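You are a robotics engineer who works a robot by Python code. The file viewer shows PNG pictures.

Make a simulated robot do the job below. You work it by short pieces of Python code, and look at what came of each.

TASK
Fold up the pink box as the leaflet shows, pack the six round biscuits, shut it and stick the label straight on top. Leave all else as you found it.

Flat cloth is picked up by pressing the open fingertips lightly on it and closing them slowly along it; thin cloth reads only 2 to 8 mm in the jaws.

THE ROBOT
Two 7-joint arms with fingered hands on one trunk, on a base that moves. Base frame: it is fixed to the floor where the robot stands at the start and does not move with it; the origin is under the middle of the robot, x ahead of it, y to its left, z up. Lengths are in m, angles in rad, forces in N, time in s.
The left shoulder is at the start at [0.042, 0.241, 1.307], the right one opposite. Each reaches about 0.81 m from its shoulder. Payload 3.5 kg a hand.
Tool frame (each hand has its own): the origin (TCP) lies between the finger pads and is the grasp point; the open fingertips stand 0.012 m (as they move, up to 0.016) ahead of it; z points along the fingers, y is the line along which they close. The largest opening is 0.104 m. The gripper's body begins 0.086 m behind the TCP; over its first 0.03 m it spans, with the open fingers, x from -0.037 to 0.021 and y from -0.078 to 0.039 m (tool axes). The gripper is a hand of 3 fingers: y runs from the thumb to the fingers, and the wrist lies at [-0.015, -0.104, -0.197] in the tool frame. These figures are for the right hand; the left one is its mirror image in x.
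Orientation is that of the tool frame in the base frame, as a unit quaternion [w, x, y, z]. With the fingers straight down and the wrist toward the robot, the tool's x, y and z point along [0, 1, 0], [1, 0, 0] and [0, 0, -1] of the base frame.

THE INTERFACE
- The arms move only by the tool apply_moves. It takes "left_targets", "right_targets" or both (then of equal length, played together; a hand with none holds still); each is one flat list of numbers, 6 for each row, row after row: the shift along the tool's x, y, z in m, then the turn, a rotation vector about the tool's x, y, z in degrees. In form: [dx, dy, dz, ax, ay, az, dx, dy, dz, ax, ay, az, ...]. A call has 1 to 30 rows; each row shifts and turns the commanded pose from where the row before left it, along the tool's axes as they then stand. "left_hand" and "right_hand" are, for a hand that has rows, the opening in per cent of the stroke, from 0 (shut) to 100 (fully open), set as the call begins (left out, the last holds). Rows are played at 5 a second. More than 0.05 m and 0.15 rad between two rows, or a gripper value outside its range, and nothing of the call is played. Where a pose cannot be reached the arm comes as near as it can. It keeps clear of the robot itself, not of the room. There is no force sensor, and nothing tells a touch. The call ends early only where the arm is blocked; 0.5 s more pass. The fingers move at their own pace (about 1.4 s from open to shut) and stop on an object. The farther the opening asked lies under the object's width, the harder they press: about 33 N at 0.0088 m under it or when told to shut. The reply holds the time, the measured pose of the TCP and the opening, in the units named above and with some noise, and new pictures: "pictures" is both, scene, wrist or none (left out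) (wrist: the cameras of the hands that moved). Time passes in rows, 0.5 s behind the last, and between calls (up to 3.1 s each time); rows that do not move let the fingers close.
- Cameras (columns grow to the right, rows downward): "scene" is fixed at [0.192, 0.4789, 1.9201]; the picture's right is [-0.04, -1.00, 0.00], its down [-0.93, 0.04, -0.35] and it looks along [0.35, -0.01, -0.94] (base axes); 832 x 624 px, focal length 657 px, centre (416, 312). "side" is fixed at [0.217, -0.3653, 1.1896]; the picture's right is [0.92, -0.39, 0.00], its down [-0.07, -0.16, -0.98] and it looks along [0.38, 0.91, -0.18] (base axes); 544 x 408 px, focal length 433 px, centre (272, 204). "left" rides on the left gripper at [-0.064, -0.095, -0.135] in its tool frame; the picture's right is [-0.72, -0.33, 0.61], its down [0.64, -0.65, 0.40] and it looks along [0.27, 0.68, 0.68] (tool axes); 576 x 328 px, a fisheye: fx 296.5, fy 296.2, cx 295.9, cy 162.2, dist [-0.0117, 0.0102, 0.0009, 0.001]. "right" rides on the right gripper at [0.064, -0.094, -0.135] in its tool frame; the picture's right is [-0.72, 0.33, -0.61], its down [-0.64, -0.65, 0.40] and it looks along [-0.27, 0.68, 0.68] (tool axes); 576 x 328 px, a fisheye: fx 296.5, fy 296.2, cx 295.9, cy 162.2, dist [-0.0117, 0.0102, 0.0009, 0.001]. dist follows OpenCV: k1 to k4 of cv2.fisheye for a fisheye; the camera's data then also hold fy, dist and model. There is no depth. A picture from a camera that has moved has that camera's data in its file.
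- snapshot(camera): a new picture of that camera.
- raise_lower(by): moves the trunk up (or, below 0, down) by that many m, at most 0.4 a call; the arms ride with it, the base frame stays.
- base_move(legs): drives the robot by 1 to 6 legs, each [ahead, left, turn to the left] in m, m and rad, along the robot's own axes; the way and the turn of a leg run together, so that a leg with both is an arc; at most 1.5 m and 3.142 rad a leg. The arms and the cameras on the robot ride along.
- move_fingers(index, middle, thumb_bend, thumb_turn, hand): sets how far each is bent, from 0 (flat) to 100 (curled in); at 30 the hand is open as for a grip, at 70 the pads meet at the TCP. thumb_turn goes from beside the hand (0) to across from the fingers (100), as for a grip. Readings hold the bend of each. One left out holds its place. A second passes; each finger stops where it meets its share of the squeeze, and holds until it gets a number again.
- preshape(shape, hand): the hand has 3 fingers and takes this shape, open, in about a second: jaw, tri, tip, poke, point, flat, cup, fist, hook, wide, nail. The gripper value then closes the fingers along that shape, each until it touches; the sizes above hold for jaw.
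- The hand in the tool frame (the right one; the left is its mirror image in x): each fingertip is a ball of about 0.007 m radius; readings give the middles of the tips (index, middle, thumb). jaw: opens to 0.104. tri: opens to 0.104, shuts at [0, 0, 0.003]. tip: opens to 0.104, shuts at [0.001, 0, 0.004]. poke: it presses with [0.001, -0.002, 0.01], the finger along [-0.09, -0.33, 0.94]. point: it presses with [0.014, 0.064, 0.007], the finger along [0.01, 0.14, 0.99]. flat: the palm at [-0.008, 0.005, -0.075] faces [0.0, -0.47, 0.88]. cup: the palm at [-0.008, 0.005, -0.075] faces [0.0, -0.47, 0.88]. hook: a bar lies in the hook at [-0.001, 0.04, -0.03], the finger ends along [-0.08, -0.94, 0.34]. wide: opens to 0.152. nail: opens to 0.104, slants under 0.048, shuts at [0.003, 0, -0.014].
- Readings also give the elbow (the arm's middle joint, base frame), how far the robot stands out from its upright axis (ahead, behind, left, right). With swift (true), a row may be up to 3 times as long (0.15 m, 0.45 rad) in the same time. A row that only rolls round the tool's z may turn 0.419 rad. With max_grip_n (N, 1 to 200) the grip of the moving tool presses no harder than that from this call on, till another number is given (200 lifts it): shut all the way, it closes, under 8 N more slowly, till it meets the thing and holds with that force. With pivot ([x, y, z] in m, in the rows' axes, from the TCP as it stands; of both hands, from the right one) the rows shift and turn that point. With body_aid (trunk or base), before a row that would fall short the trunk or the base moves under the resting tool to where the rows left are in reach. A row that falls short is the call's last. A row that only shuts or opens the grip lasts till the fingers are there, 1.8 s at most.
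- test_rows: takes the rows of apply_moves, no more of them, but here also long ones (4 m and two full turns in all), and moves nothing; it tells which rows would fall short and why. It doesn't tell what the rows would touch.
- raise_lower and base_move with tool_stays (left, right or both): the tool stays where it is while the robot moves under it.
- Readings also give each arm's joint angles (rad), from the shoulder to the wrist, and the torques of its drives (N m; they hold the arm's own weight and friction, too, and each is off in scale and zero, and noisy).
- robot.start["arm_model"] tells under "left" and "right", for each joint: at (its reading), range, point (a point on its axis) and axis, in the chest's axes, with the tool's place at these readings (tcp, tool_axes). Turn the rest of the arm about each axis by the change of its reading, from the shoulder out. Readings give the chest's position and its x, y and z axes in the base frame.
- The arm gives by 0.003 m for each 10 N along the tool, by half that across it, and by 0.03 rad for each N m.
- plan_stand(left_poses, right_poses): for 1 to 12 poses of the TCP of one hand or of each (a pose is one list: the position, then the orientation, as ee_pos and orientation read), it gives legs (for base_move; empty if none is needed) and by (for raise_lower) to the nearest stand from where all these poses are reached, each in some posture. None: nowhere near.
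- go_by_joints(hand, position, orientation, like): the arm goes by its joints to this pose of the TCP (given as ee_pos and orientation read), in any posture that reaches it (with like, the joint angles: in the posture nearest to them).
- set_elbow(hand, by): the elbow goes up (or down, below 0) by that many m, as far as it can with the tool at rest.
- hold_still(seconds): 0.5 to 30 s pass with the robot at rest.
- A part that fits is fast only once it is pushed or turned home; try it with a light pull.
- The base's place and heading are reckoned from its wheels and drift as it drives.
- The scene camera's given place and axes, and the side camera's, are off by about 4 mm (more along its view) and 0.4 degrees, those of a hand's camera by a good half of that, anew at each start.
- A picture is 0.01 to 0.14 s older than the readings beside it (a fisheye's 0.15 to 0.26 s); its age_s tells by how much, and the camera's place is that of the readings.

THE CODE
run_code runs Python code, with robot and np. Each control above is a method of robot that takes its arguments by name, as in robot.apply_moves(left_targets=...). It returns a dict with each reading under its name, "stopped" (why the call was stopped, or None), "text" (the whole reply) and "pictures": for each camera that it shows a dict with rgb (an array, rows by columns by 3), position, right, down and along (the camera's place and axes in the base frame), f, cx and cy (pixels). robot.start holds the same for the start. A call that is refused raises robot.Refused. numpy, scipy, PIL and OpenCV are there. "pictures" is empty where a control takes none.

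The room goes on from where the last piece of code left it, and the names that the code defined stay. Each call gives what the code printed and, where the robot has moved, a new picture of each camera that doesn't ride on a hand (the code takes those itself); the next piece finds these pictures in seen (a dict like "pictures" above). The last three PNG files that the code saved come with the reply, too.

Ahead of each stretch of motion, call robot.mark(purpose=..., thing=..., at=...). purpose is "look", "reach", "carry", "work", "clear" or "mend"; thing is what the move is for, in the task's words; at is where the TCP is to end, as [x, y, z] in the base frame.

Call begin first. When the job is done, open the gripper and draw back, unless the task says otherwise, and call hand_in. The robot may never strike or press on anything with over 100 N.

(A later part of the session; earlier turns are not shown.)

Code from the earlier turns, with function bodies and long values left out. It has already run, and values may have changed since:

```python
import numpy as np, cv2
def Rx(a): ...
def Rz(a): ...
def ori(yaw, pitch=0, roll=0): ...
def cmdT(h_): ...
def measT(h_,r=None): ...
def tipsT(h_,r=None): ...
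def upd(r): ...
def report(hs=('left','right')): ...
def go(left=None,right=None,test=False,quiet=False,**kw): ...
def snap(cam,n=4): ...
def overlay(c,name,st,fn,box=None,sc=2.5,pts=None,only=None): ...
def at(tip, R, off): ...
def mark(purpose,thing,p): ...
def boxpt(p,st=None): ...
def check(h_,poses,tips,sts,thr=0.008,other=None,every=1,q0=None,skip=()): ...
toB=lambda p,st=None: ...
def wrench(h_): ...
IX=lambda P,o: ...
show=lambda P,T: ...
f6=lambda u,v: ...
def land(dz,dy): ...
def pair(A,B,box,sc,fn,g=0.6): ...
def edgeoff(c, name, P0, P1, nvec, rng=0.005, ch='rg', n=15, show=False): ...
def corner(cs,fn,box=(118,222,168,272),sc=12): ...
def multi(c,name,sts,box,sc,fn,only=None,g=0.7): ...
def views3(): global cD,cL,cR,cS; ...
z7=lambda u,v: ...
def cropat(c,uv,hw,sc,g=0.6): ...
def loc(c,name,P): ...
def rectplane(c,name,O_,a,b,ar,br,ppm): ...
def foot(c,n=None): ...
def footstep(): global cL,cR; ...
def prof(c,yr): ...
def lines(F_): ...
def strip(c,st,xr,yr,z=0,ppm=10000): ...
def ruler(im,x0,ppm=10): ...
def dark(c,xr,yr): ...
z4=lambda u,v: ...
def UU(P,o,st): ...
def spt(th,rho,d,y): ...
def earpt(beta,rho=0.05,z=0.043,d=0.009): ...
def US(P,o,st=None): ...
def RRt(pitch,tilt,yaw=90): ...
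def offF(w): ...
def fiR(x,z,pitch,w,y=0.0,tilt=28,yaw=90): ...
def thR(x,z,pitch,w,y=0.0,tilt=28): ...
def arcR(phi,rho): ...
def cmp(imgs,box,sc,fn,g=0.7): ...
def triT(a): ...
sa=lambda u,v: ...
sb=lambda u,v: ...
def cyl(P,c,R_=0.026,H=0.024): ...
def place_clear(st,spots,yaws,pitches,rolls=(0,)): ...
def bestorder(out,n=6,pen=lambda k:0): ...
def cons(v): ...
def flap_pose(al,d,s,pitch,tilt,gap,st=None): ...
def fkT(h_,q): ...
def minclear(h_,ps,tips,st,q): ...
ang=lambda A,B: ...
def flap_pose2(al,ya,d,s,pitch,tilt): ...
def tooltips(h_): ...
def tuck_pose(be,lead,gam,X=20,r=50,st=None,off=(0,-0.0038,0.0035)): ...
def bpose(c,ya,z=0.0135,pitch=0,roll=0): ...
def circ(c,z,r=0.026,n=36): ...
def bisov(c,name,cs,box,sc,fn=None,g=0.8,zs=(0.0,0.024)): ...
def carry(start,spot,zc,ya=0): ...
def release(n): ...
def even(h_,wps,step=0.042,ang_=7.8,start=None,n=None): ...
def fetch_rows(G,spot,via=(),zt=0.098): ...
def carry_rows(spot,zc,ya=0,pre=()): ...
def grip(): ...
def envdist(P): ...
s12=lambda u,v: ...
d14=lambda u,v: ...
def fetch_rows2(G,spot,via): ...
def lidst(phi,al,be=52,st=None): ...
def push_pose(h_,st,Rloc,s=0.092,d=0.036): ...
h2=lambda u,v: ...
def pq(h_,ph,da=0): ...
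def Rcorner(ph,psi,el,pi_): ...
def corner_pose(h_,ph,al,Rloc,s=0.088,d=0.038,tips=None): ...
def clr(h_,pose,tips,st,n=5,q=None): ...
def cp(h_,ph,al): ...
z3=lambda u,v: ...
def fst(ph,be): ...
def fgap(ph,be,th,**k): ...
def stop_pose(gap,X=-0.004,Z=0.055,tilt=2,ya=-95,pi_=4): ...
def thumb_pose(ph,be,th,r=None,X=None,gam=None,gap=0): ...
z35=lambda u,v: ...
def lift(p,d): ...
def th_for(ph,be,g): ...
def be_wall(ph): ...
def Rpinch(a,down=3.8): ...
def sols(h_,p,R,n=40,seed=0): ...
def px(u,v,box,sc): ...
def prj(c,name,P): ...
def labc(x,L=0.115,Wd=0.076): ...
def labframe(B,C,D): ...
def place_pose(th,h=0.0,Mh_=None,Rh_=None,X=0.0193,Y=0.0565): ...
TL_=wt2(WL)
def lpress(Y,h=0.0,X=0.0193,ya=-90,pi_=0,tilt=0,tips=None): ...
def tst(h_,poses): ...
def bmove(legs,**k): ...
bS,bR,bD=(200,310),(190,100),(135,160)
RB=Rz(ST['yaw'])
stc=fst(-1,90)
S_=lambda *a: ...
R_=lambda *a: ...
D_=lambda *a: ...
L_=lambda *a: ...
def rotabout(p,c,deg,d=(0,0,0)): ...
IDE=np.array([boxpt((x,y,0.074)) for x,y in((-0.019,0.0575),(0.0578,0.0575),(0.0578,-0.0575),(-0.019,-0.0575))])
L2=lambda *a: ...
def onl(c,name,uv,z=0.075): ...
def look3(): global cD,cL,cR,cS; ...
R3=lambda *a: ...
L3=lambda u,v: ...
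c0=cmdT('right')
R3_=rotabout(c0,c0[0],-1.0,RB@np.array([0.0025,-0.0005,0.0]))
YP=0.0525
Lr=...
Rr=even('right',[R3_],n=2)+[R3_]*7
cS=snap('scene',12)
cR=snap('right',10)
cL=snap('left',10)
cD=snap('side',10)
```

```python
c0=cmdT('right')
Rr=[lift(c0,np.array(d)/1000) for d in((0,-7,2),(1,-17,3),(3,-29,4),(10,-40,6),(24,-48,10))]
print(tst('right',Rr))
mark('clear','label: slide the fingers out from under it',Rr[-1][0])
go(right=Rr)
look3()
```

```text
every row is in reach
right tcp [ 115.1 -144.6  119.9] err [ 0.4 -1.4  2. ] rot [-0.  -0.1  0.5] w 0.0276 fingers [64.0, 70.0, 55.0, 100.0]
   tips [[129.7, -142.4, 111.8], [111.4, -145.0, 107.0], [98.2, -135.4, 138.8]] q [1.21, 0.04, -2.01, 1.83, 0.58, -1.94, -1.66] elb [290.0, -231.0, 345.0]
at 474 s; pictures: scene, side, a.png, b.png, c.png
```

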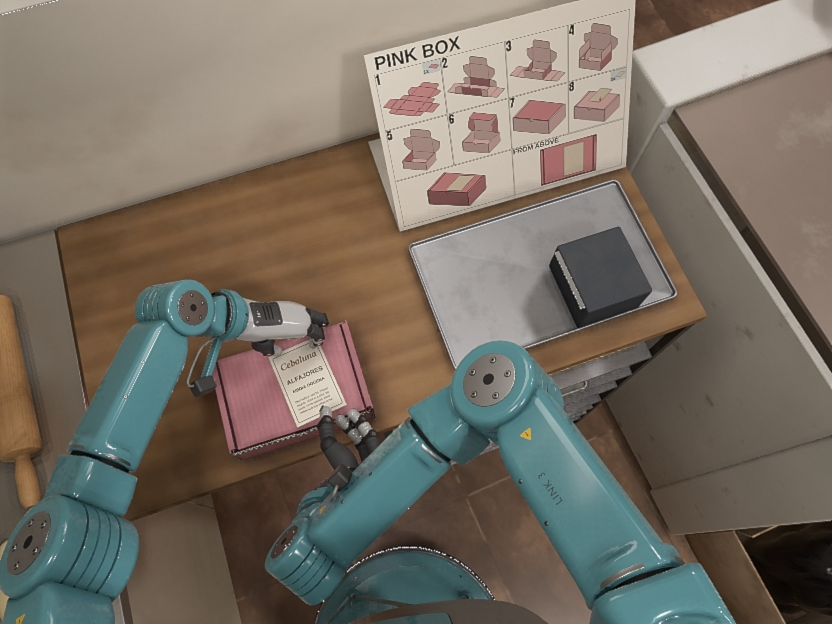

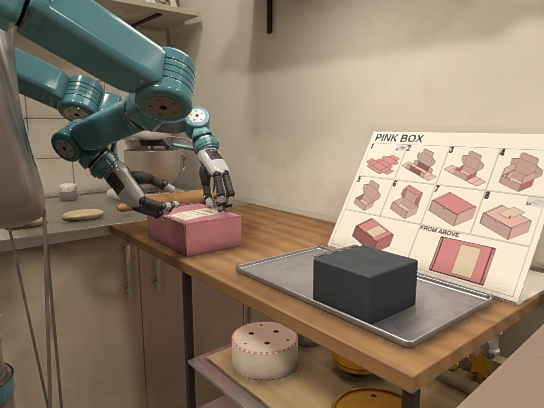

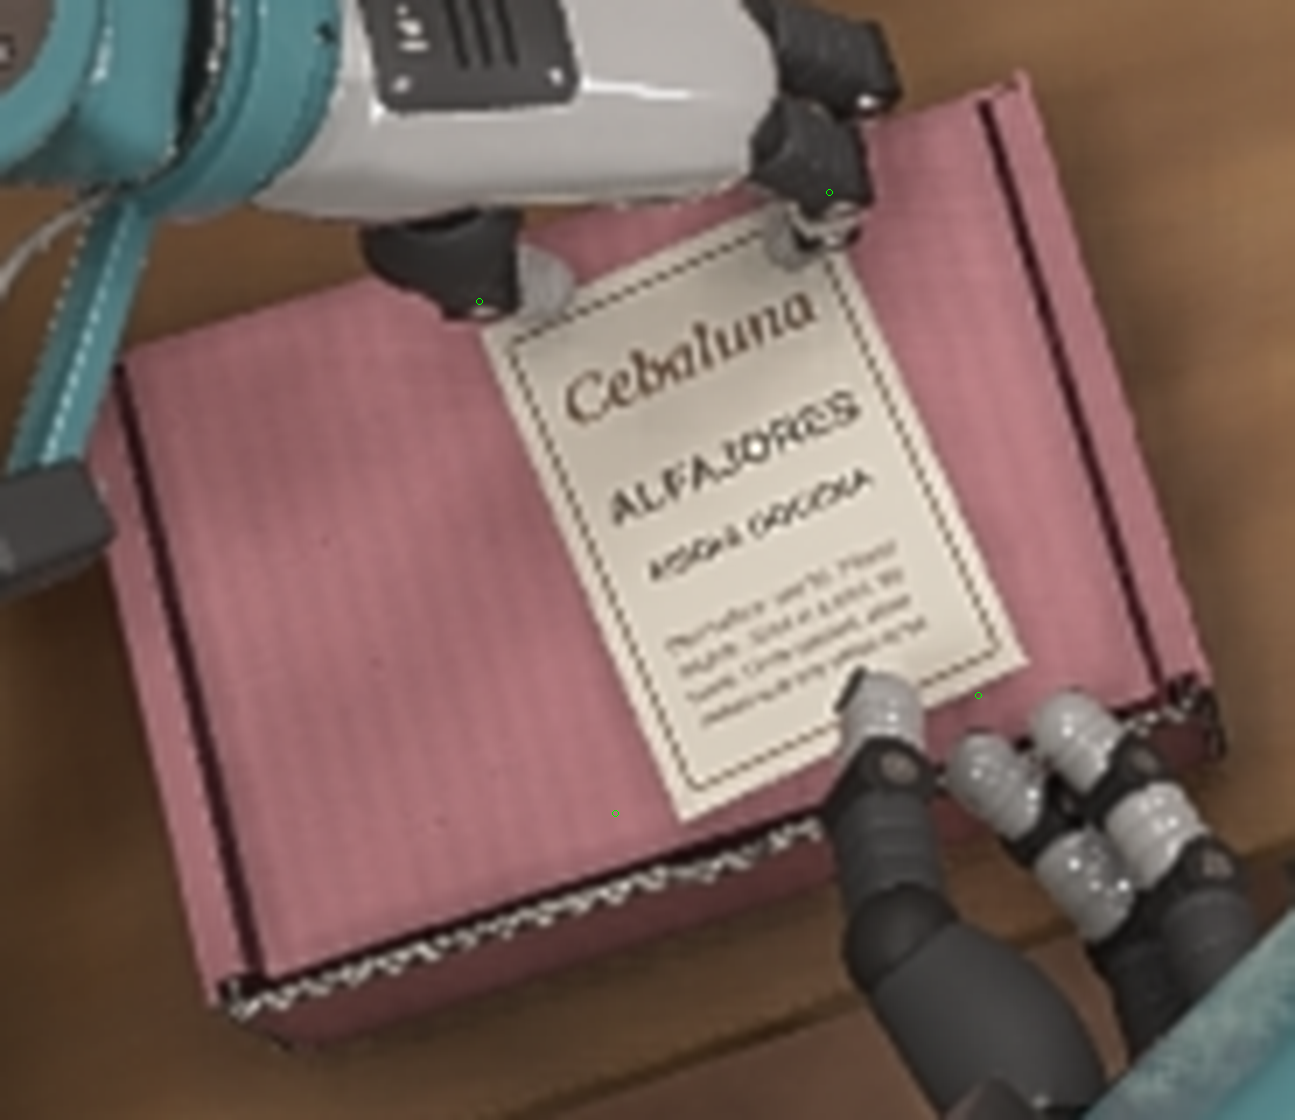

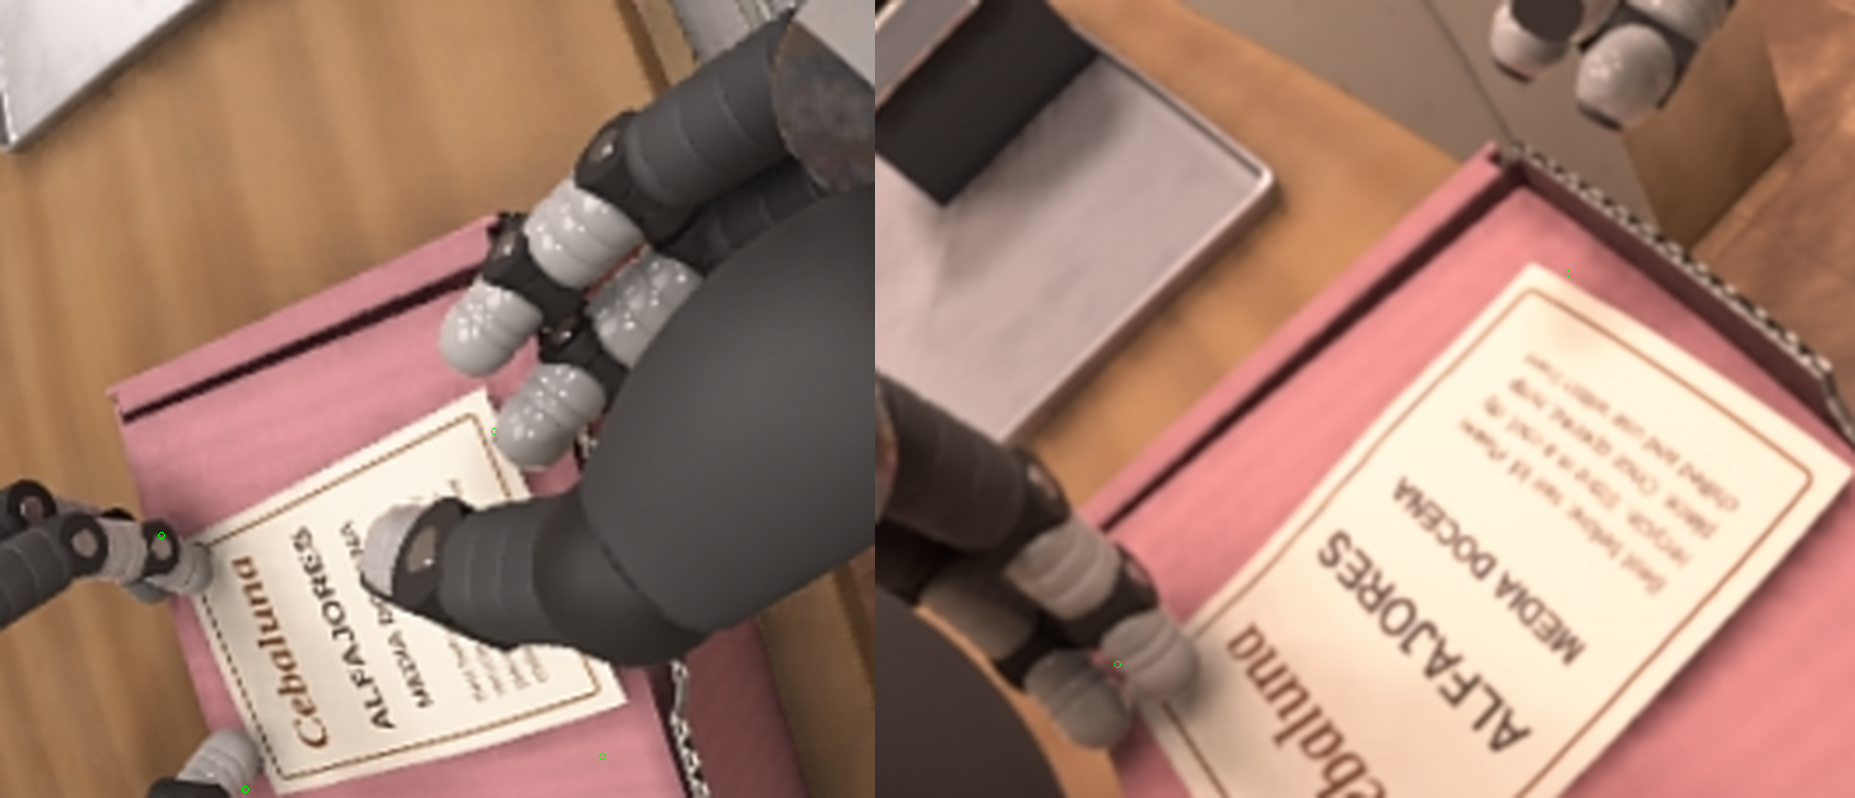

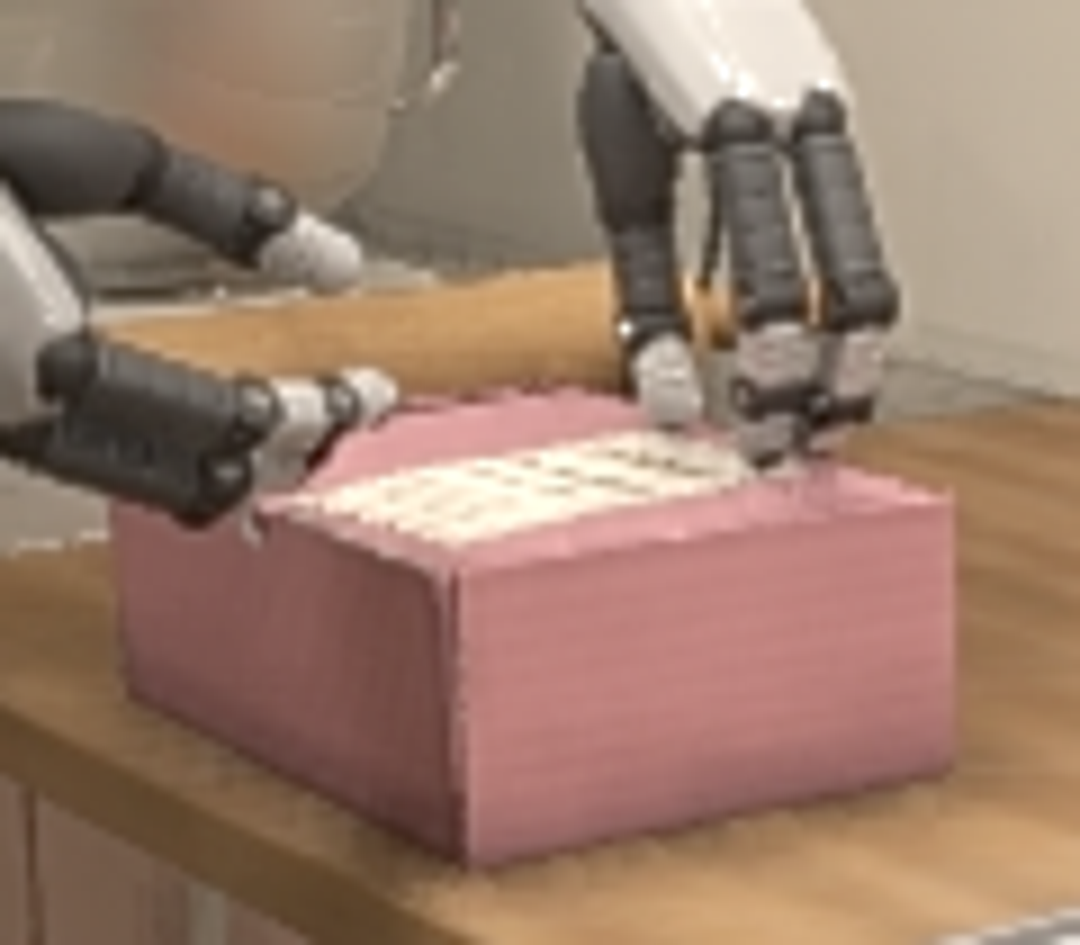

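```python
print('C',onl(*S_(480,333)),'D',onl(*S_(682,823),0.073),'A',onl(*S_(1030,662),0.073),'right edge',onl(*S_(845,250)),'far edge',onl(*S_(580,282)),onl(*S_(765,207)))
print('L: A',onl(*L3(1532,262),0.073),'D',onl(*L3(1853,470),0.073))
report();print(wrench('left')[0])
print([np.round(toB(t)*1000,1) for t in tipsT('left')])
cmp([cL['rgb']],(240,40,560,328),4,'a.png',g=1.4)
cmp([cD['rgb']],(155,190,245,235),14,'b.png',g=1.2)
cmp([cR['rgb']],(160,180,380,328),6,'c.png',g=1.4)
```

```text
C [-20.5, 50.3, 75.0] D [-6.8, -63.4, 73.0] A [69.9, -53.9, 73.0] right edge [57.6, 43.6, 75.0] far edge [2.3, 54.5, 75.0] [44.0, 58.3, 75.0]
L: A [67.1, -55.0, 73.0] D [-8.6, -63.9, 73.0]
left tcp [ 78.7 -12.6  85.5] err [ 1.3 -0.7  3.2] rot [ 0.2 -0.1  0.3] w 0.0379 wide [54.0, 55.0, 55.0, 100.0]
   tips [[105.3, -18.8, 82.0], [105.6, -1.7, 81.7], [52.1, -11.7, 82.7]] q [1.11, 0.03, -1.13, 0.69, 1.54, -1.12, -1.18] elb [-157.0, -233.0, 336.0]
right tcp [ 115.1 -144.6  119.9] err [ 0.4 -1.4  2. ] rot [-0.  -0.1  0.5] w 0.0276 fingers [64.0, 70.0, 55.0, 100.0]
   tips [[129.7, -142.4, 111.8], [111.4, -145.0, 107.0], [98.2, -135.4, 138.8]] q [1.21, 0.04, -2.01, 1.83, 0.58, -1.94, -1.66] elb [290.0, -231.0, 345.0]
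[-0.5  0.5 -7.1]
[array([46.9, 44.8, 82. ]), array([46.8, 61.9, 81.7]), array([-6.4, 51. , 82.7])]
at 474 s; pictures: a.png, b.png, c.png
```

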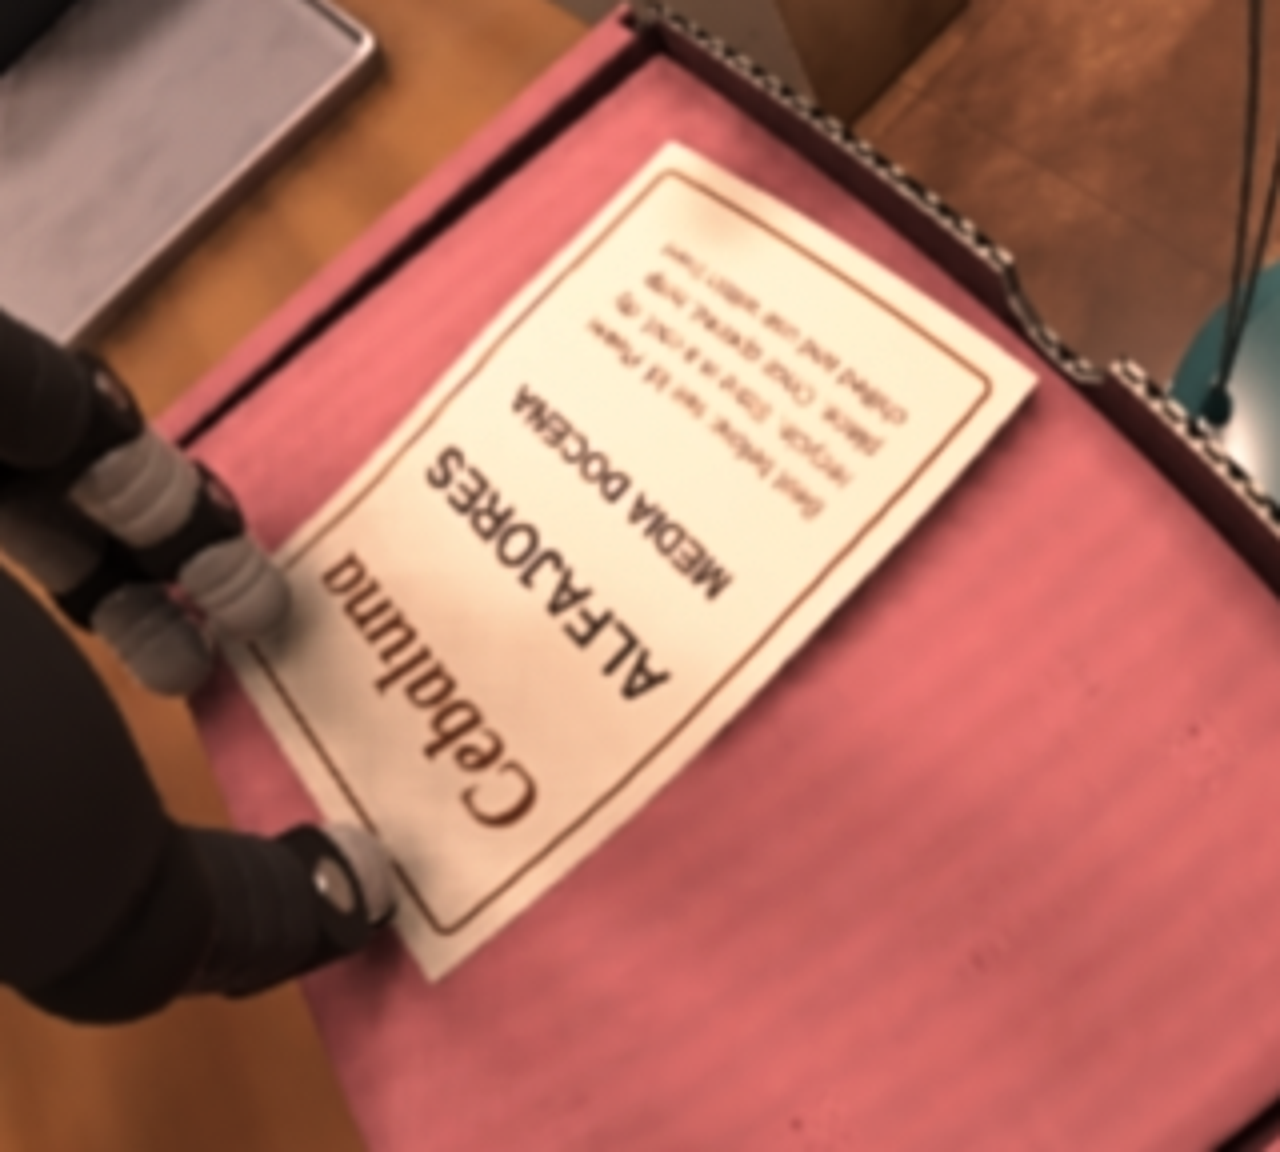

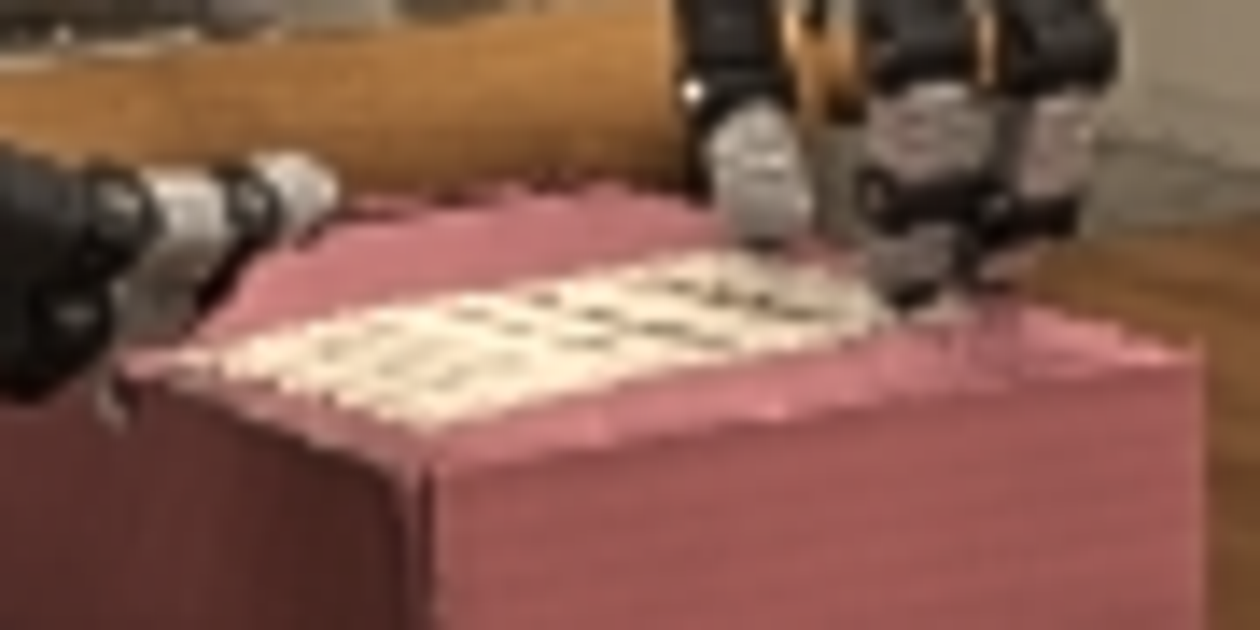

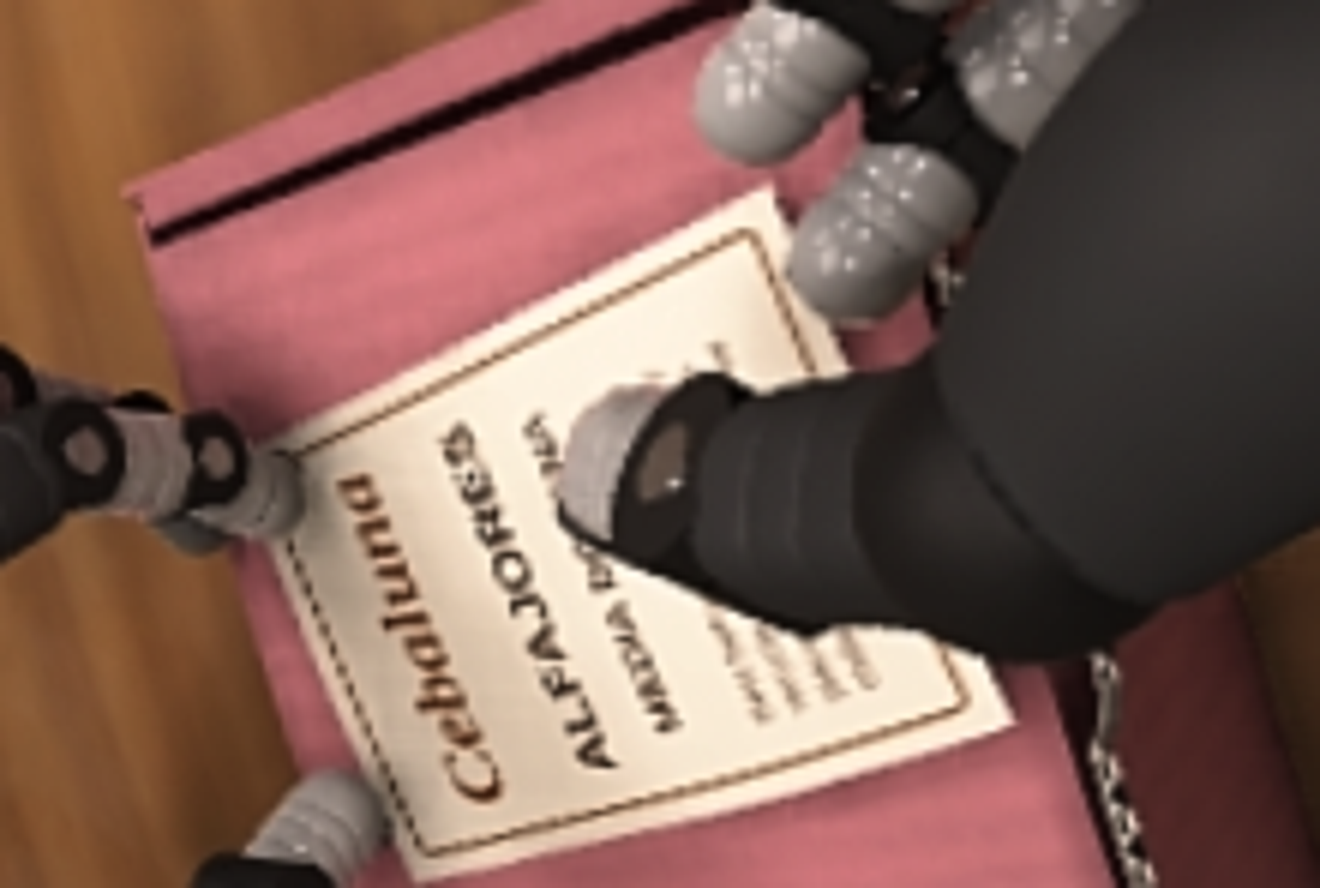

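```python
def lp2(X,Y,h,yaw=0,pi_=-0.8): return lpress(Y,h,X=X,ya=-90+yaw,pi_=pi_)
p=lp2(0.0254,-0.012,-0.0026,6.7)
print([np.round(toB(p[0]+p[1]@(t*[-1,1,1]))*1000,1) for t in TL_])
pv=boxpt((0.047,0.045,0.075))
Lr=[lp2(0.0185,0.051,0.005),lp2(0.021,0.03,0.011,2.5),lp2(0.024,0.003,0.011,5),lp2(0.0254,-0.011,0.005,6.7),lp2(0.0254,-0.012,0.0,6.7),p]
Dr=[rotabout(p,pv,-a) for a in(1.2,3,4.8,6.2,6.9)]
print([np.round(toB(Dr[-1][0]+Dr[-1][1]@(t*[-1,1,1]))*1000,1) for t in TL_])
check('left',Lr+Dr,TL_,stc,0.03,other=('right',measT('right'),tooltips('right')),skip=('L','B','fl','fr','Ir','Il','Rr','Rl','Or','Ol','T','F','eBr','eBl','eFr','eFl'))
print(tst('left',Lr+Dr))
```

```text
[array([ 51.2, -16.3,  77.9]), array([49.2,  0.6, 77.4]), array([  0.6, -16.2,  79.6])]
[array([ 43.8, -16.3,  77.9]), array([43.9,  0.7, 77.4]), array([ -6.4, -10.2,  79.6])]
0   
1   
2   
3   
4   
5   
6   
7   
8   
9   
10  [1.0, 0.2, -1.2, 1.2, 1.4, -1.1, -0.9] 
every row is in reach
at 474 s; pictures: scene, side
```

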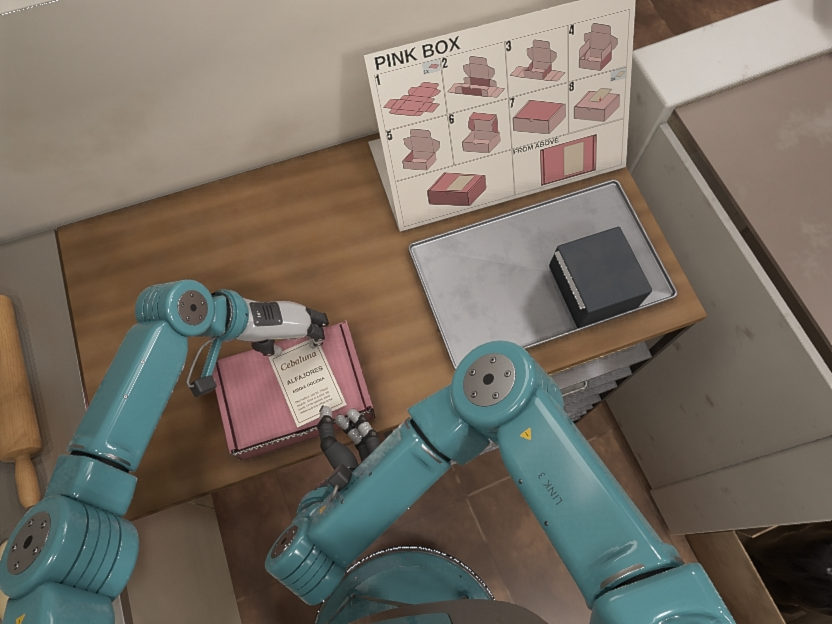

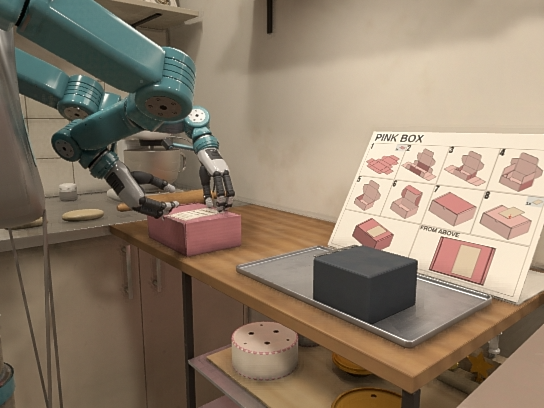

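```python
def lp2(X,Y,h,yaw=0,pi_=0.4): return lpress(Y,h,X=X,ya=-90+yaw,pi_=pi_)
p=lp2(0.0254,-0.012,-0.0034,6.7)
Lr=[lp2(0.0185,0.051,0.004),lp2(0.021,0.03,0.010,2.5),lp2(0.024,0.003,0.010,5),lp2(0.0254,-0.011,0.004,6.7),lp2(0.0254,-0.012,-0.001,6.7),p]
Dr=[rotabout(p,pv,-a) for a in(1.2,3,4.8,6.2,6.9)]
mark('mend','label: turn it straight with the fingertips',Dr[-1][0])
go(left=Lr+Dr)
print(wrench('left')[0],[np.round(toB(t)*1000,1) for t in tipsT('left')])
def look4():
    global cS,cR,cL,cD
    cS=snap('scene',10);cR=snap('right',8);cL=snap('left',8);cD=snap('side',8)
    overlay(cS,'scene',None,'a.png',(200,310,385,470),7,pts=IDE)
    overlay(cL,'left',None,'b.png',(160,40,500,328),4,pts=IDE)
    overlay(cR,'right',None,'c.png',(160,150,380,328),5,pts=IDE)
look4()
```

```text
left tcp [ 76.3 -74.1  84.1] err [-0.3 -0.7  1.2] rot [ 0.4 -0.1  0. ] w 0.0383 wide [56.0, 56.0, 55.0, 100.0]
   tips [[101.4, -80.8, 81.4], [101.9, -63.7, 80.6], [50.2, -74.5, 81.0]] q [1.01, 0.26, -1.24, 1.22, 1.46, -1.04, -0.86] elb [-230.0, -252.0, 311.0]
[-0.2 -0.1 -0.5] [array([ 44.1, -17.2,  81.4]), array([44.2, -0.1, 80.6]), array([ -7.2, -11.8,  81. ])]
at 476 s; pictures: scene, side, a.png, b.png, c.png
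```

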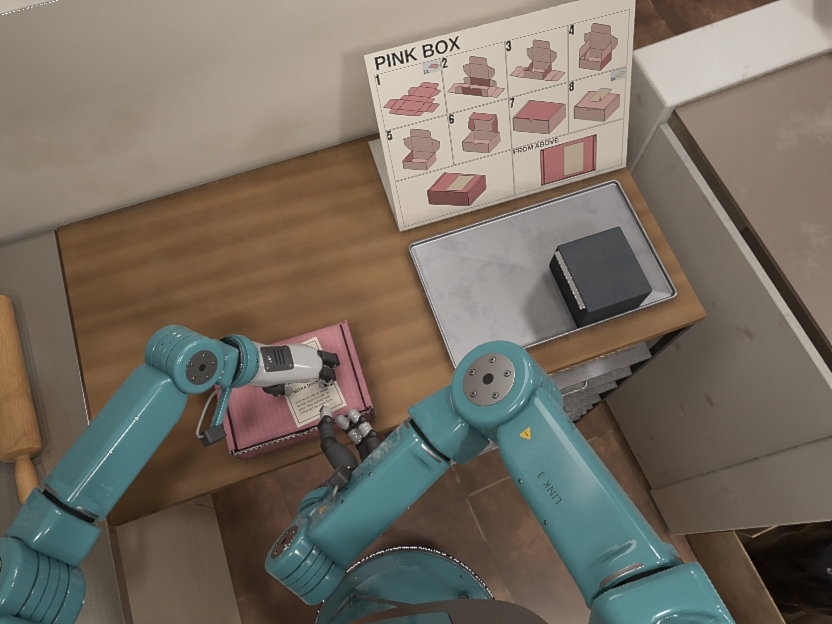

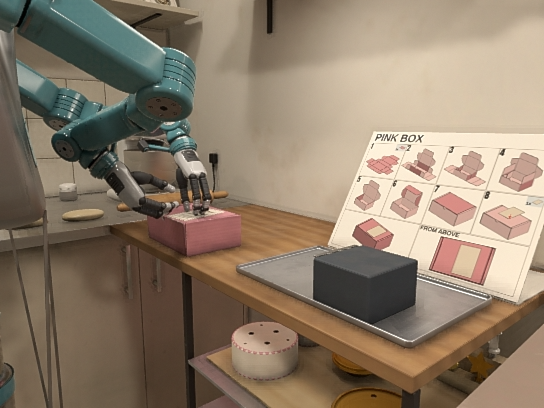

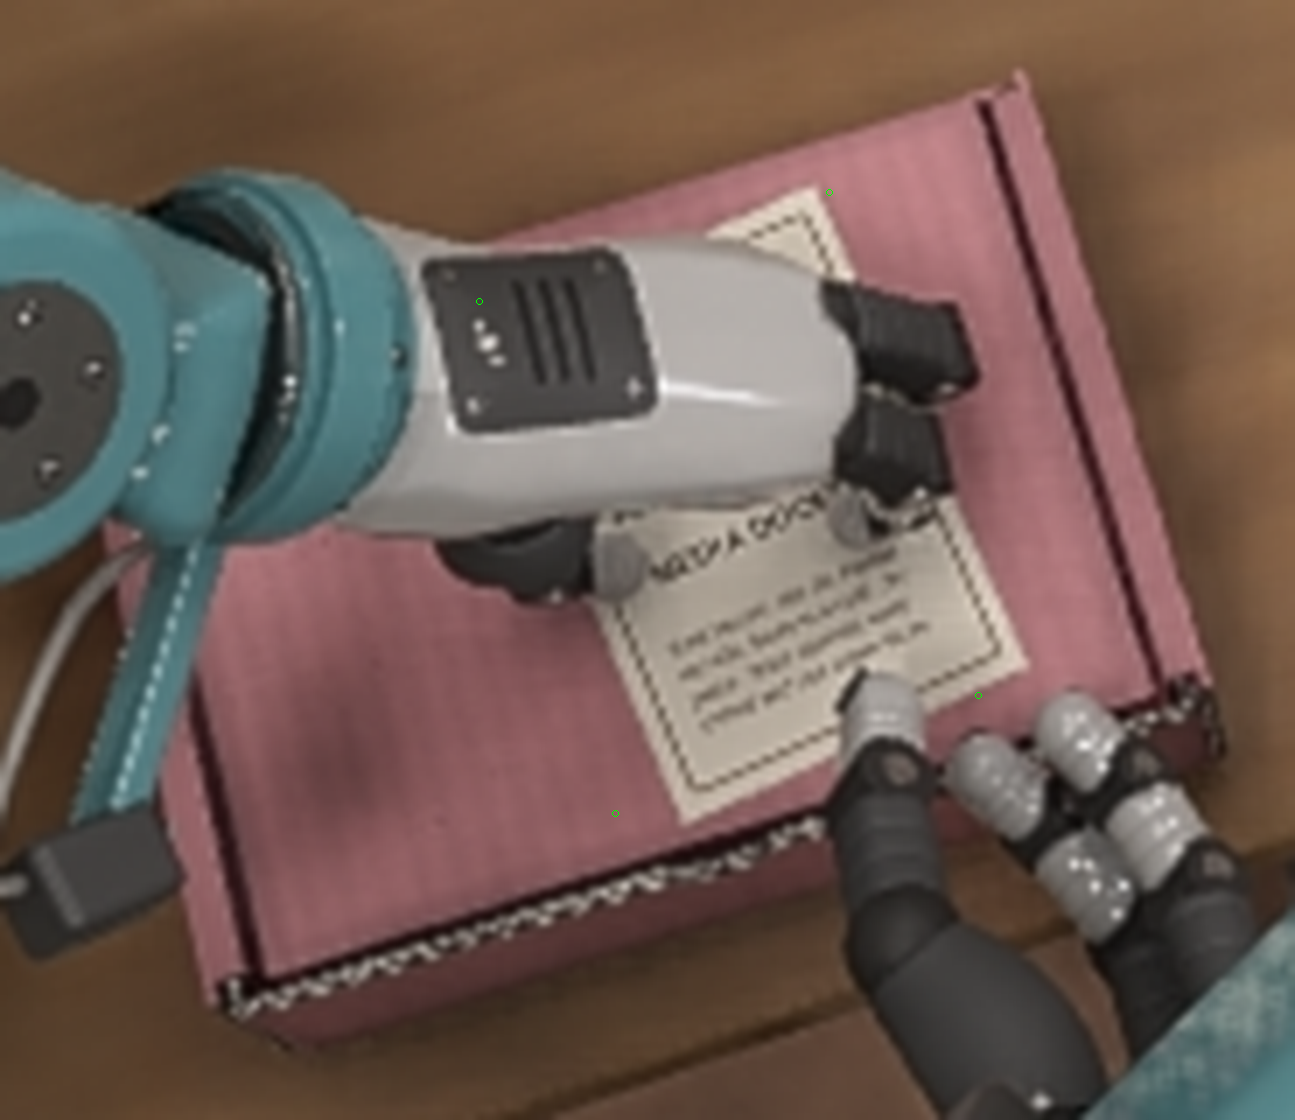

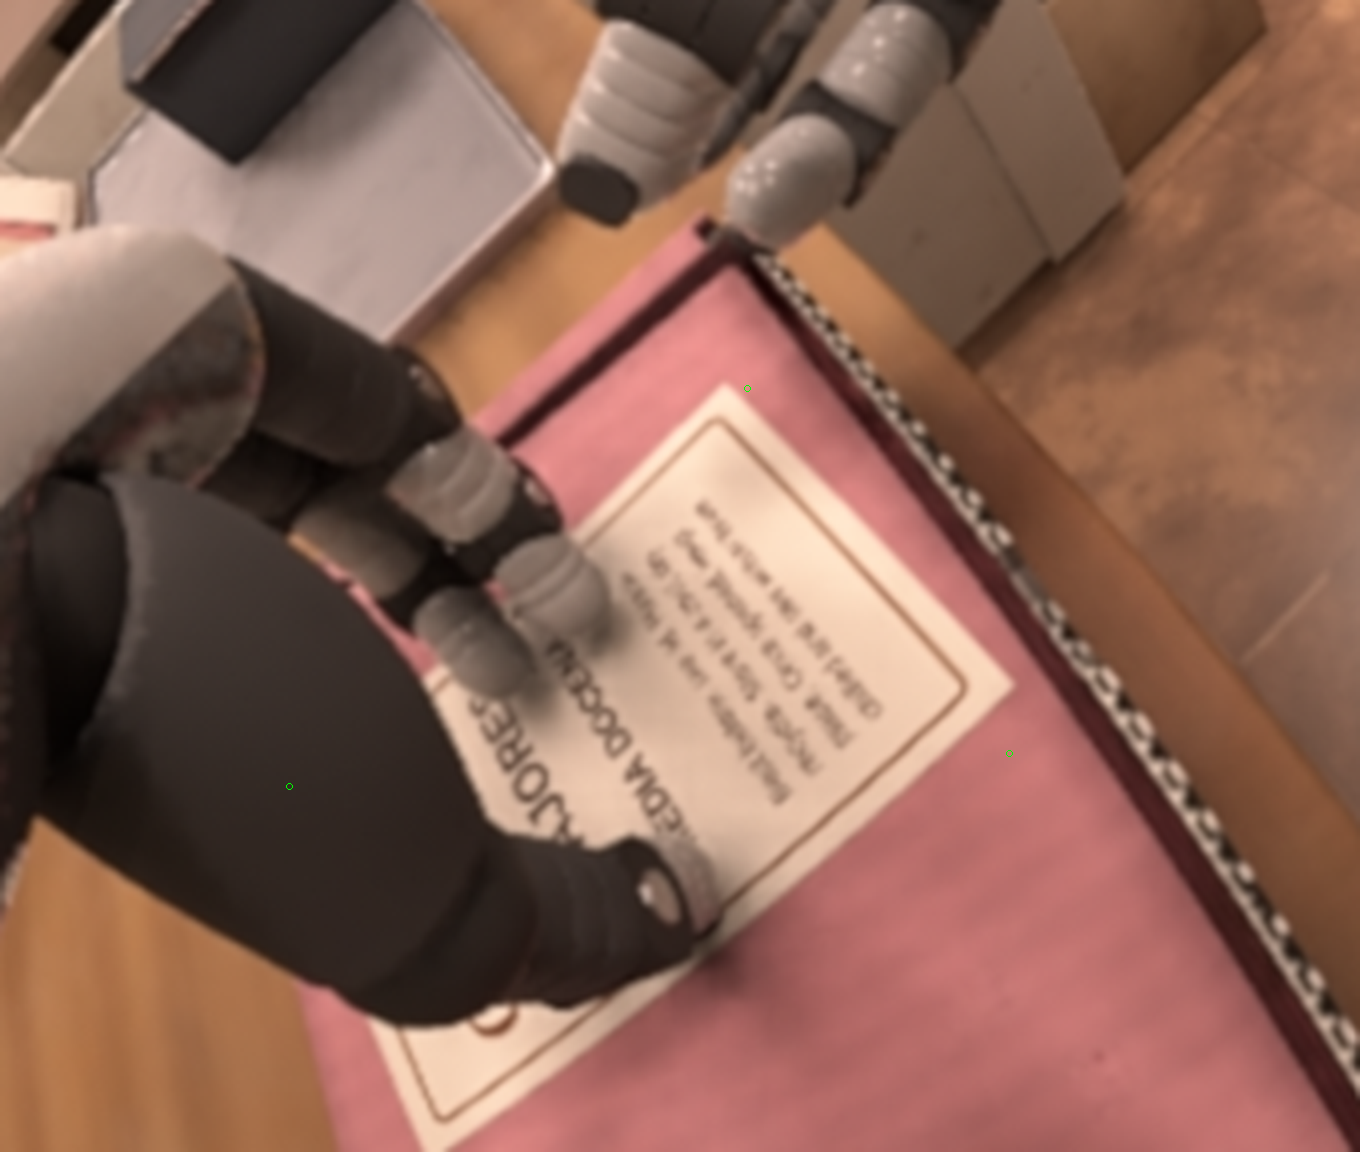

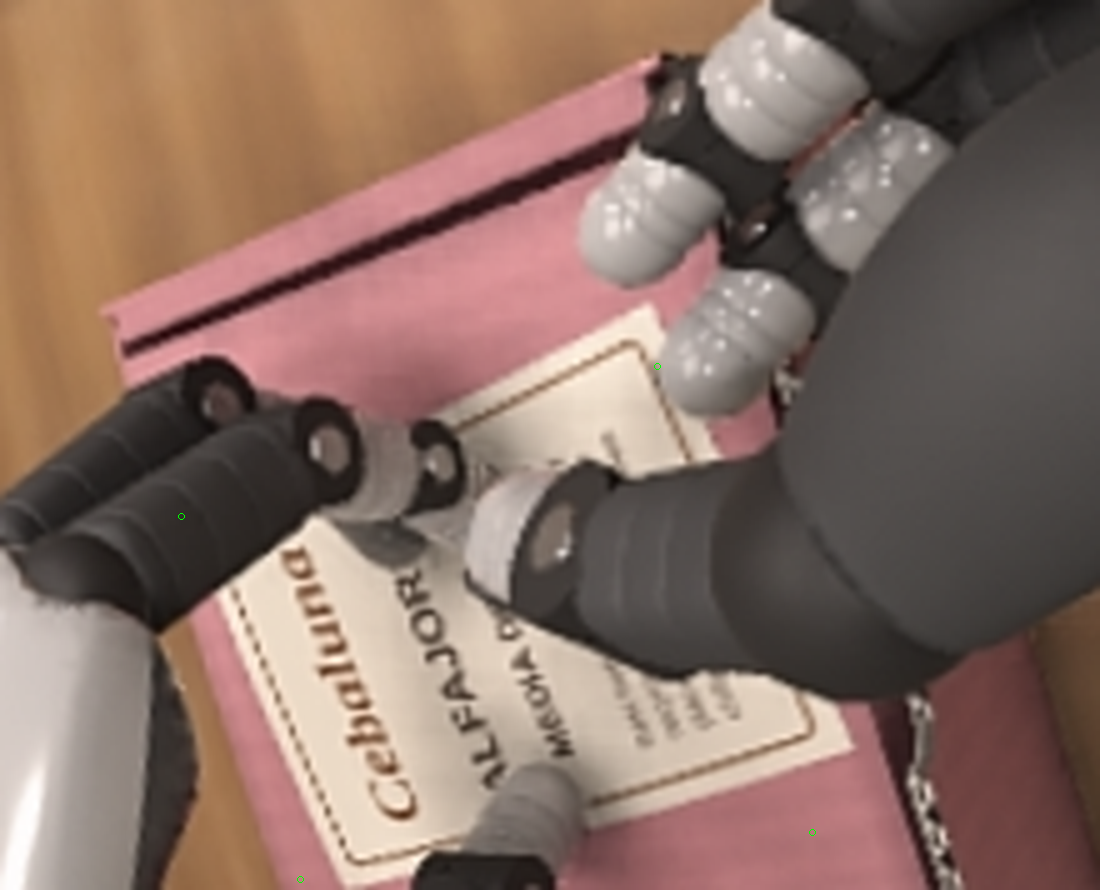

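```python
c0=cmdT('left')
p=lift(c0,(0.002,0,-0.0018))
mark('mend','label: turn it straight with the fingertips',p[0])
go(left=[p,p])
print(wrench('left')[0],[np.round(toB(t)*1000,1) for t in tipsT('left')])
cL0=cL;cL=snap('left',8)
cmp([cL0['rgb'],cL['rgb']],(250,150,370,300),6,'a.png',g=1.2)
```

```text
left tcp [ 78.6 -74.4  84. ] err [ 0.  -0.9  2.9] rot [ 0.3  0.1 -0.1] w 0.0387 wide [56.0, 56.0, 55.0, 100.0]
   tips [[103.7, -81.1, 81.2], [104.2, -64.0, 80.4], [51.9, -73.7, 81.2]] q [1.02, 0.25, -1.24, 1.21, 1.46, -1.04, -0.86] elb [-224.0, -254.0, 313.0]
[ 1.5  0.3 -4.8] [array([ 46.4, -17.5,  81.2]), array([46.6, -0.4, 80.4]), array([ -5.5, -11. ,  81.2])]
at 477 s; pictures: scene, side, a.png
```

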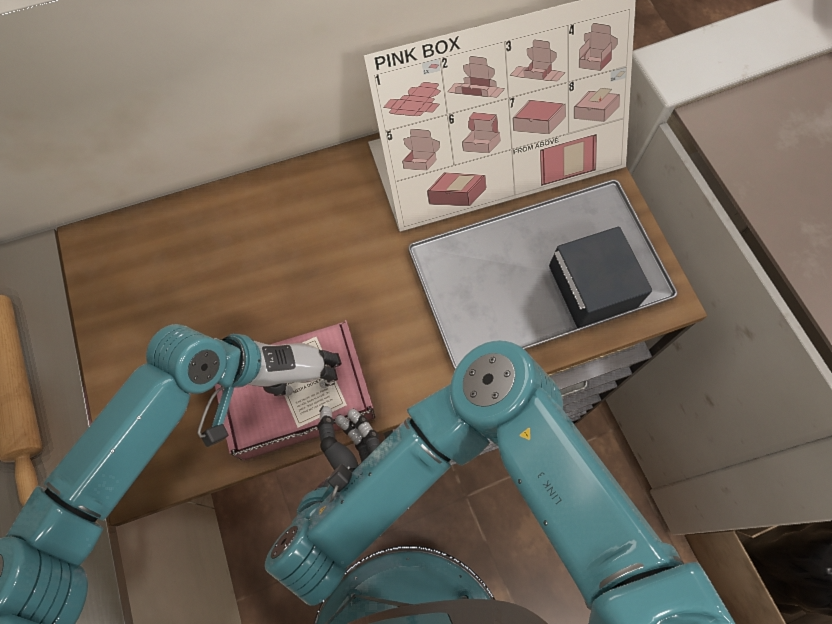

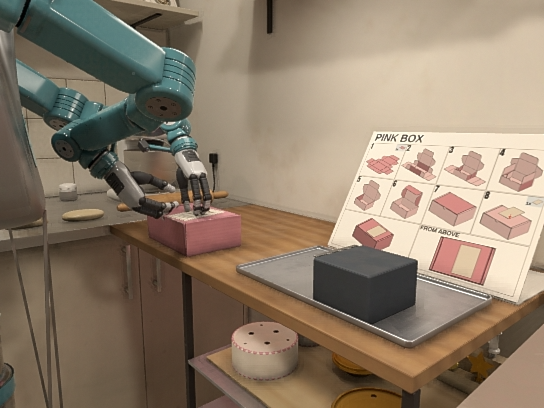

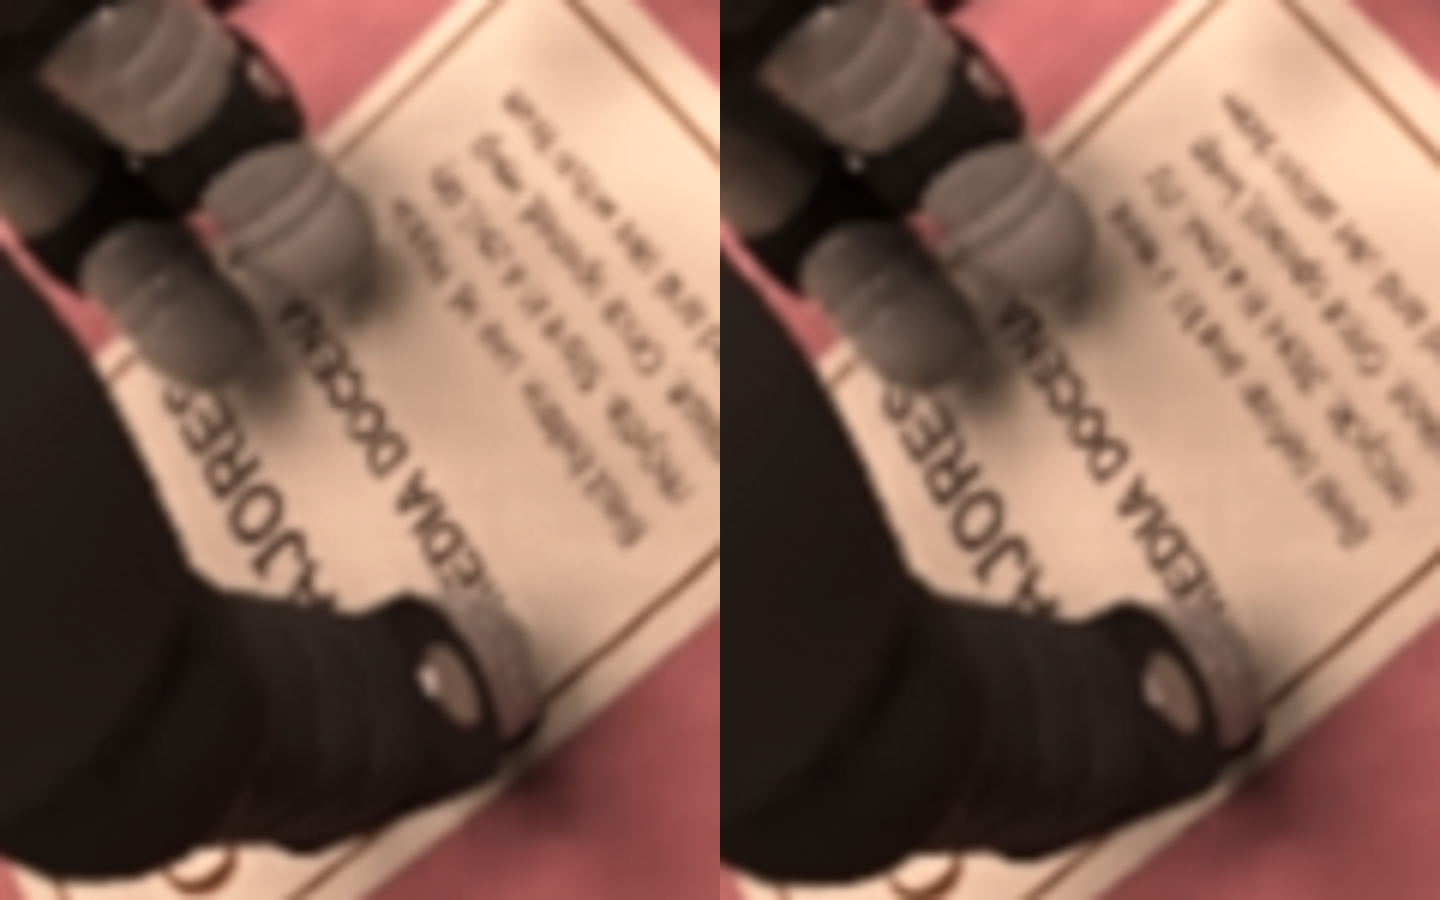

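```python
TLm=tooltips('left');print(TLm.round(4))
def lnail(X,Y,Z,pi_=-6,yaw=0):
    R=RB@Rx(1.5)@ori(-90+yaw,pi_)
    return at(boxpt((X,Y,Z)),R,TLm[0])
N0=lnail(0.079,-0.047,0.0785)
print([np.round(toB(N0[0]+N0[1]@t)*1000,1) for t in TLm])
c0=cmdT('left')
Lr=[lift(c0,(0,0,0.008)),lnail(0.058,-0.028,0.091,-2),lnail(0.072,-0.041,0.091,-4.5),lnail(0.079,-0.047,0.086),lnail(0.079,-0.047,0.081),N0]
N1=lnail(0.066,-0.047,0.0785)
Pr=[lnail(x,-0.047,0.0785) for x in(0.076,0.072,0.068,0.065)]
r0=cmdT('right')
RREST=(np.array([0.29,-0.17,0.19]),Rz(-10)@r0[1])
Rr=even('right',[lift(r0,(0.03,-0.008,0.012)),RREST],n=7);Rr=Rr+[RREST]*(len(Lr+Pr)-len(Rr))
check('left',Lr+Pr,TLm*[-1,1,1],stc,0.03,other=('right',Rr,tooltips('right')),skip=('L','B','fl','fr','Ir','Il','Rr','Rl','Or','Ol','T','F','eBr','eBl','eFr','eFl'))
check('right',Rr[:7],tooltips('right'),stc,0.03,skip=('torso',))
go(left=Lr+Pr,right=Rr,test=True)
```

```text
[[ 0.0062  0.0252  0.0029]
 [-0.0109  0.0253  0.0038]
 [ 0.     -0.0267  0.0027]]
[array([ 79. , -47. ,  78.5]), array([ 79. , -64.1,  77.1]), array([ 27.4, -53.3,  84. ])]
0   
1   OTHER/index1 27
2   OTHER/index1 27
3   
4   
5   
6   
7   
8   
9  [1.0, 0.2, -1.3, 1.4, 1.2, -1.1, -0.6] 
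0   
1   
2   
3   
4   
5   
6  [1.7, 0.4, -2.3, 2.4, 0.8, -1.8, -1.2] 
every row is in reach
left fingertips at the last pose, as now bent (base frame): [[0.4, 0.577, 0.99], [0.417, 0.582, 0.989], [0.392, 0.629, 0.996]]
right fingertips at the last pose, as now bent (base frame): [[0.406, 0.388, 1.094], [0.403, 0.406, 1.09], [0.411, 0.42, 1.122]]
at 477 s; pictures: scene, side
```

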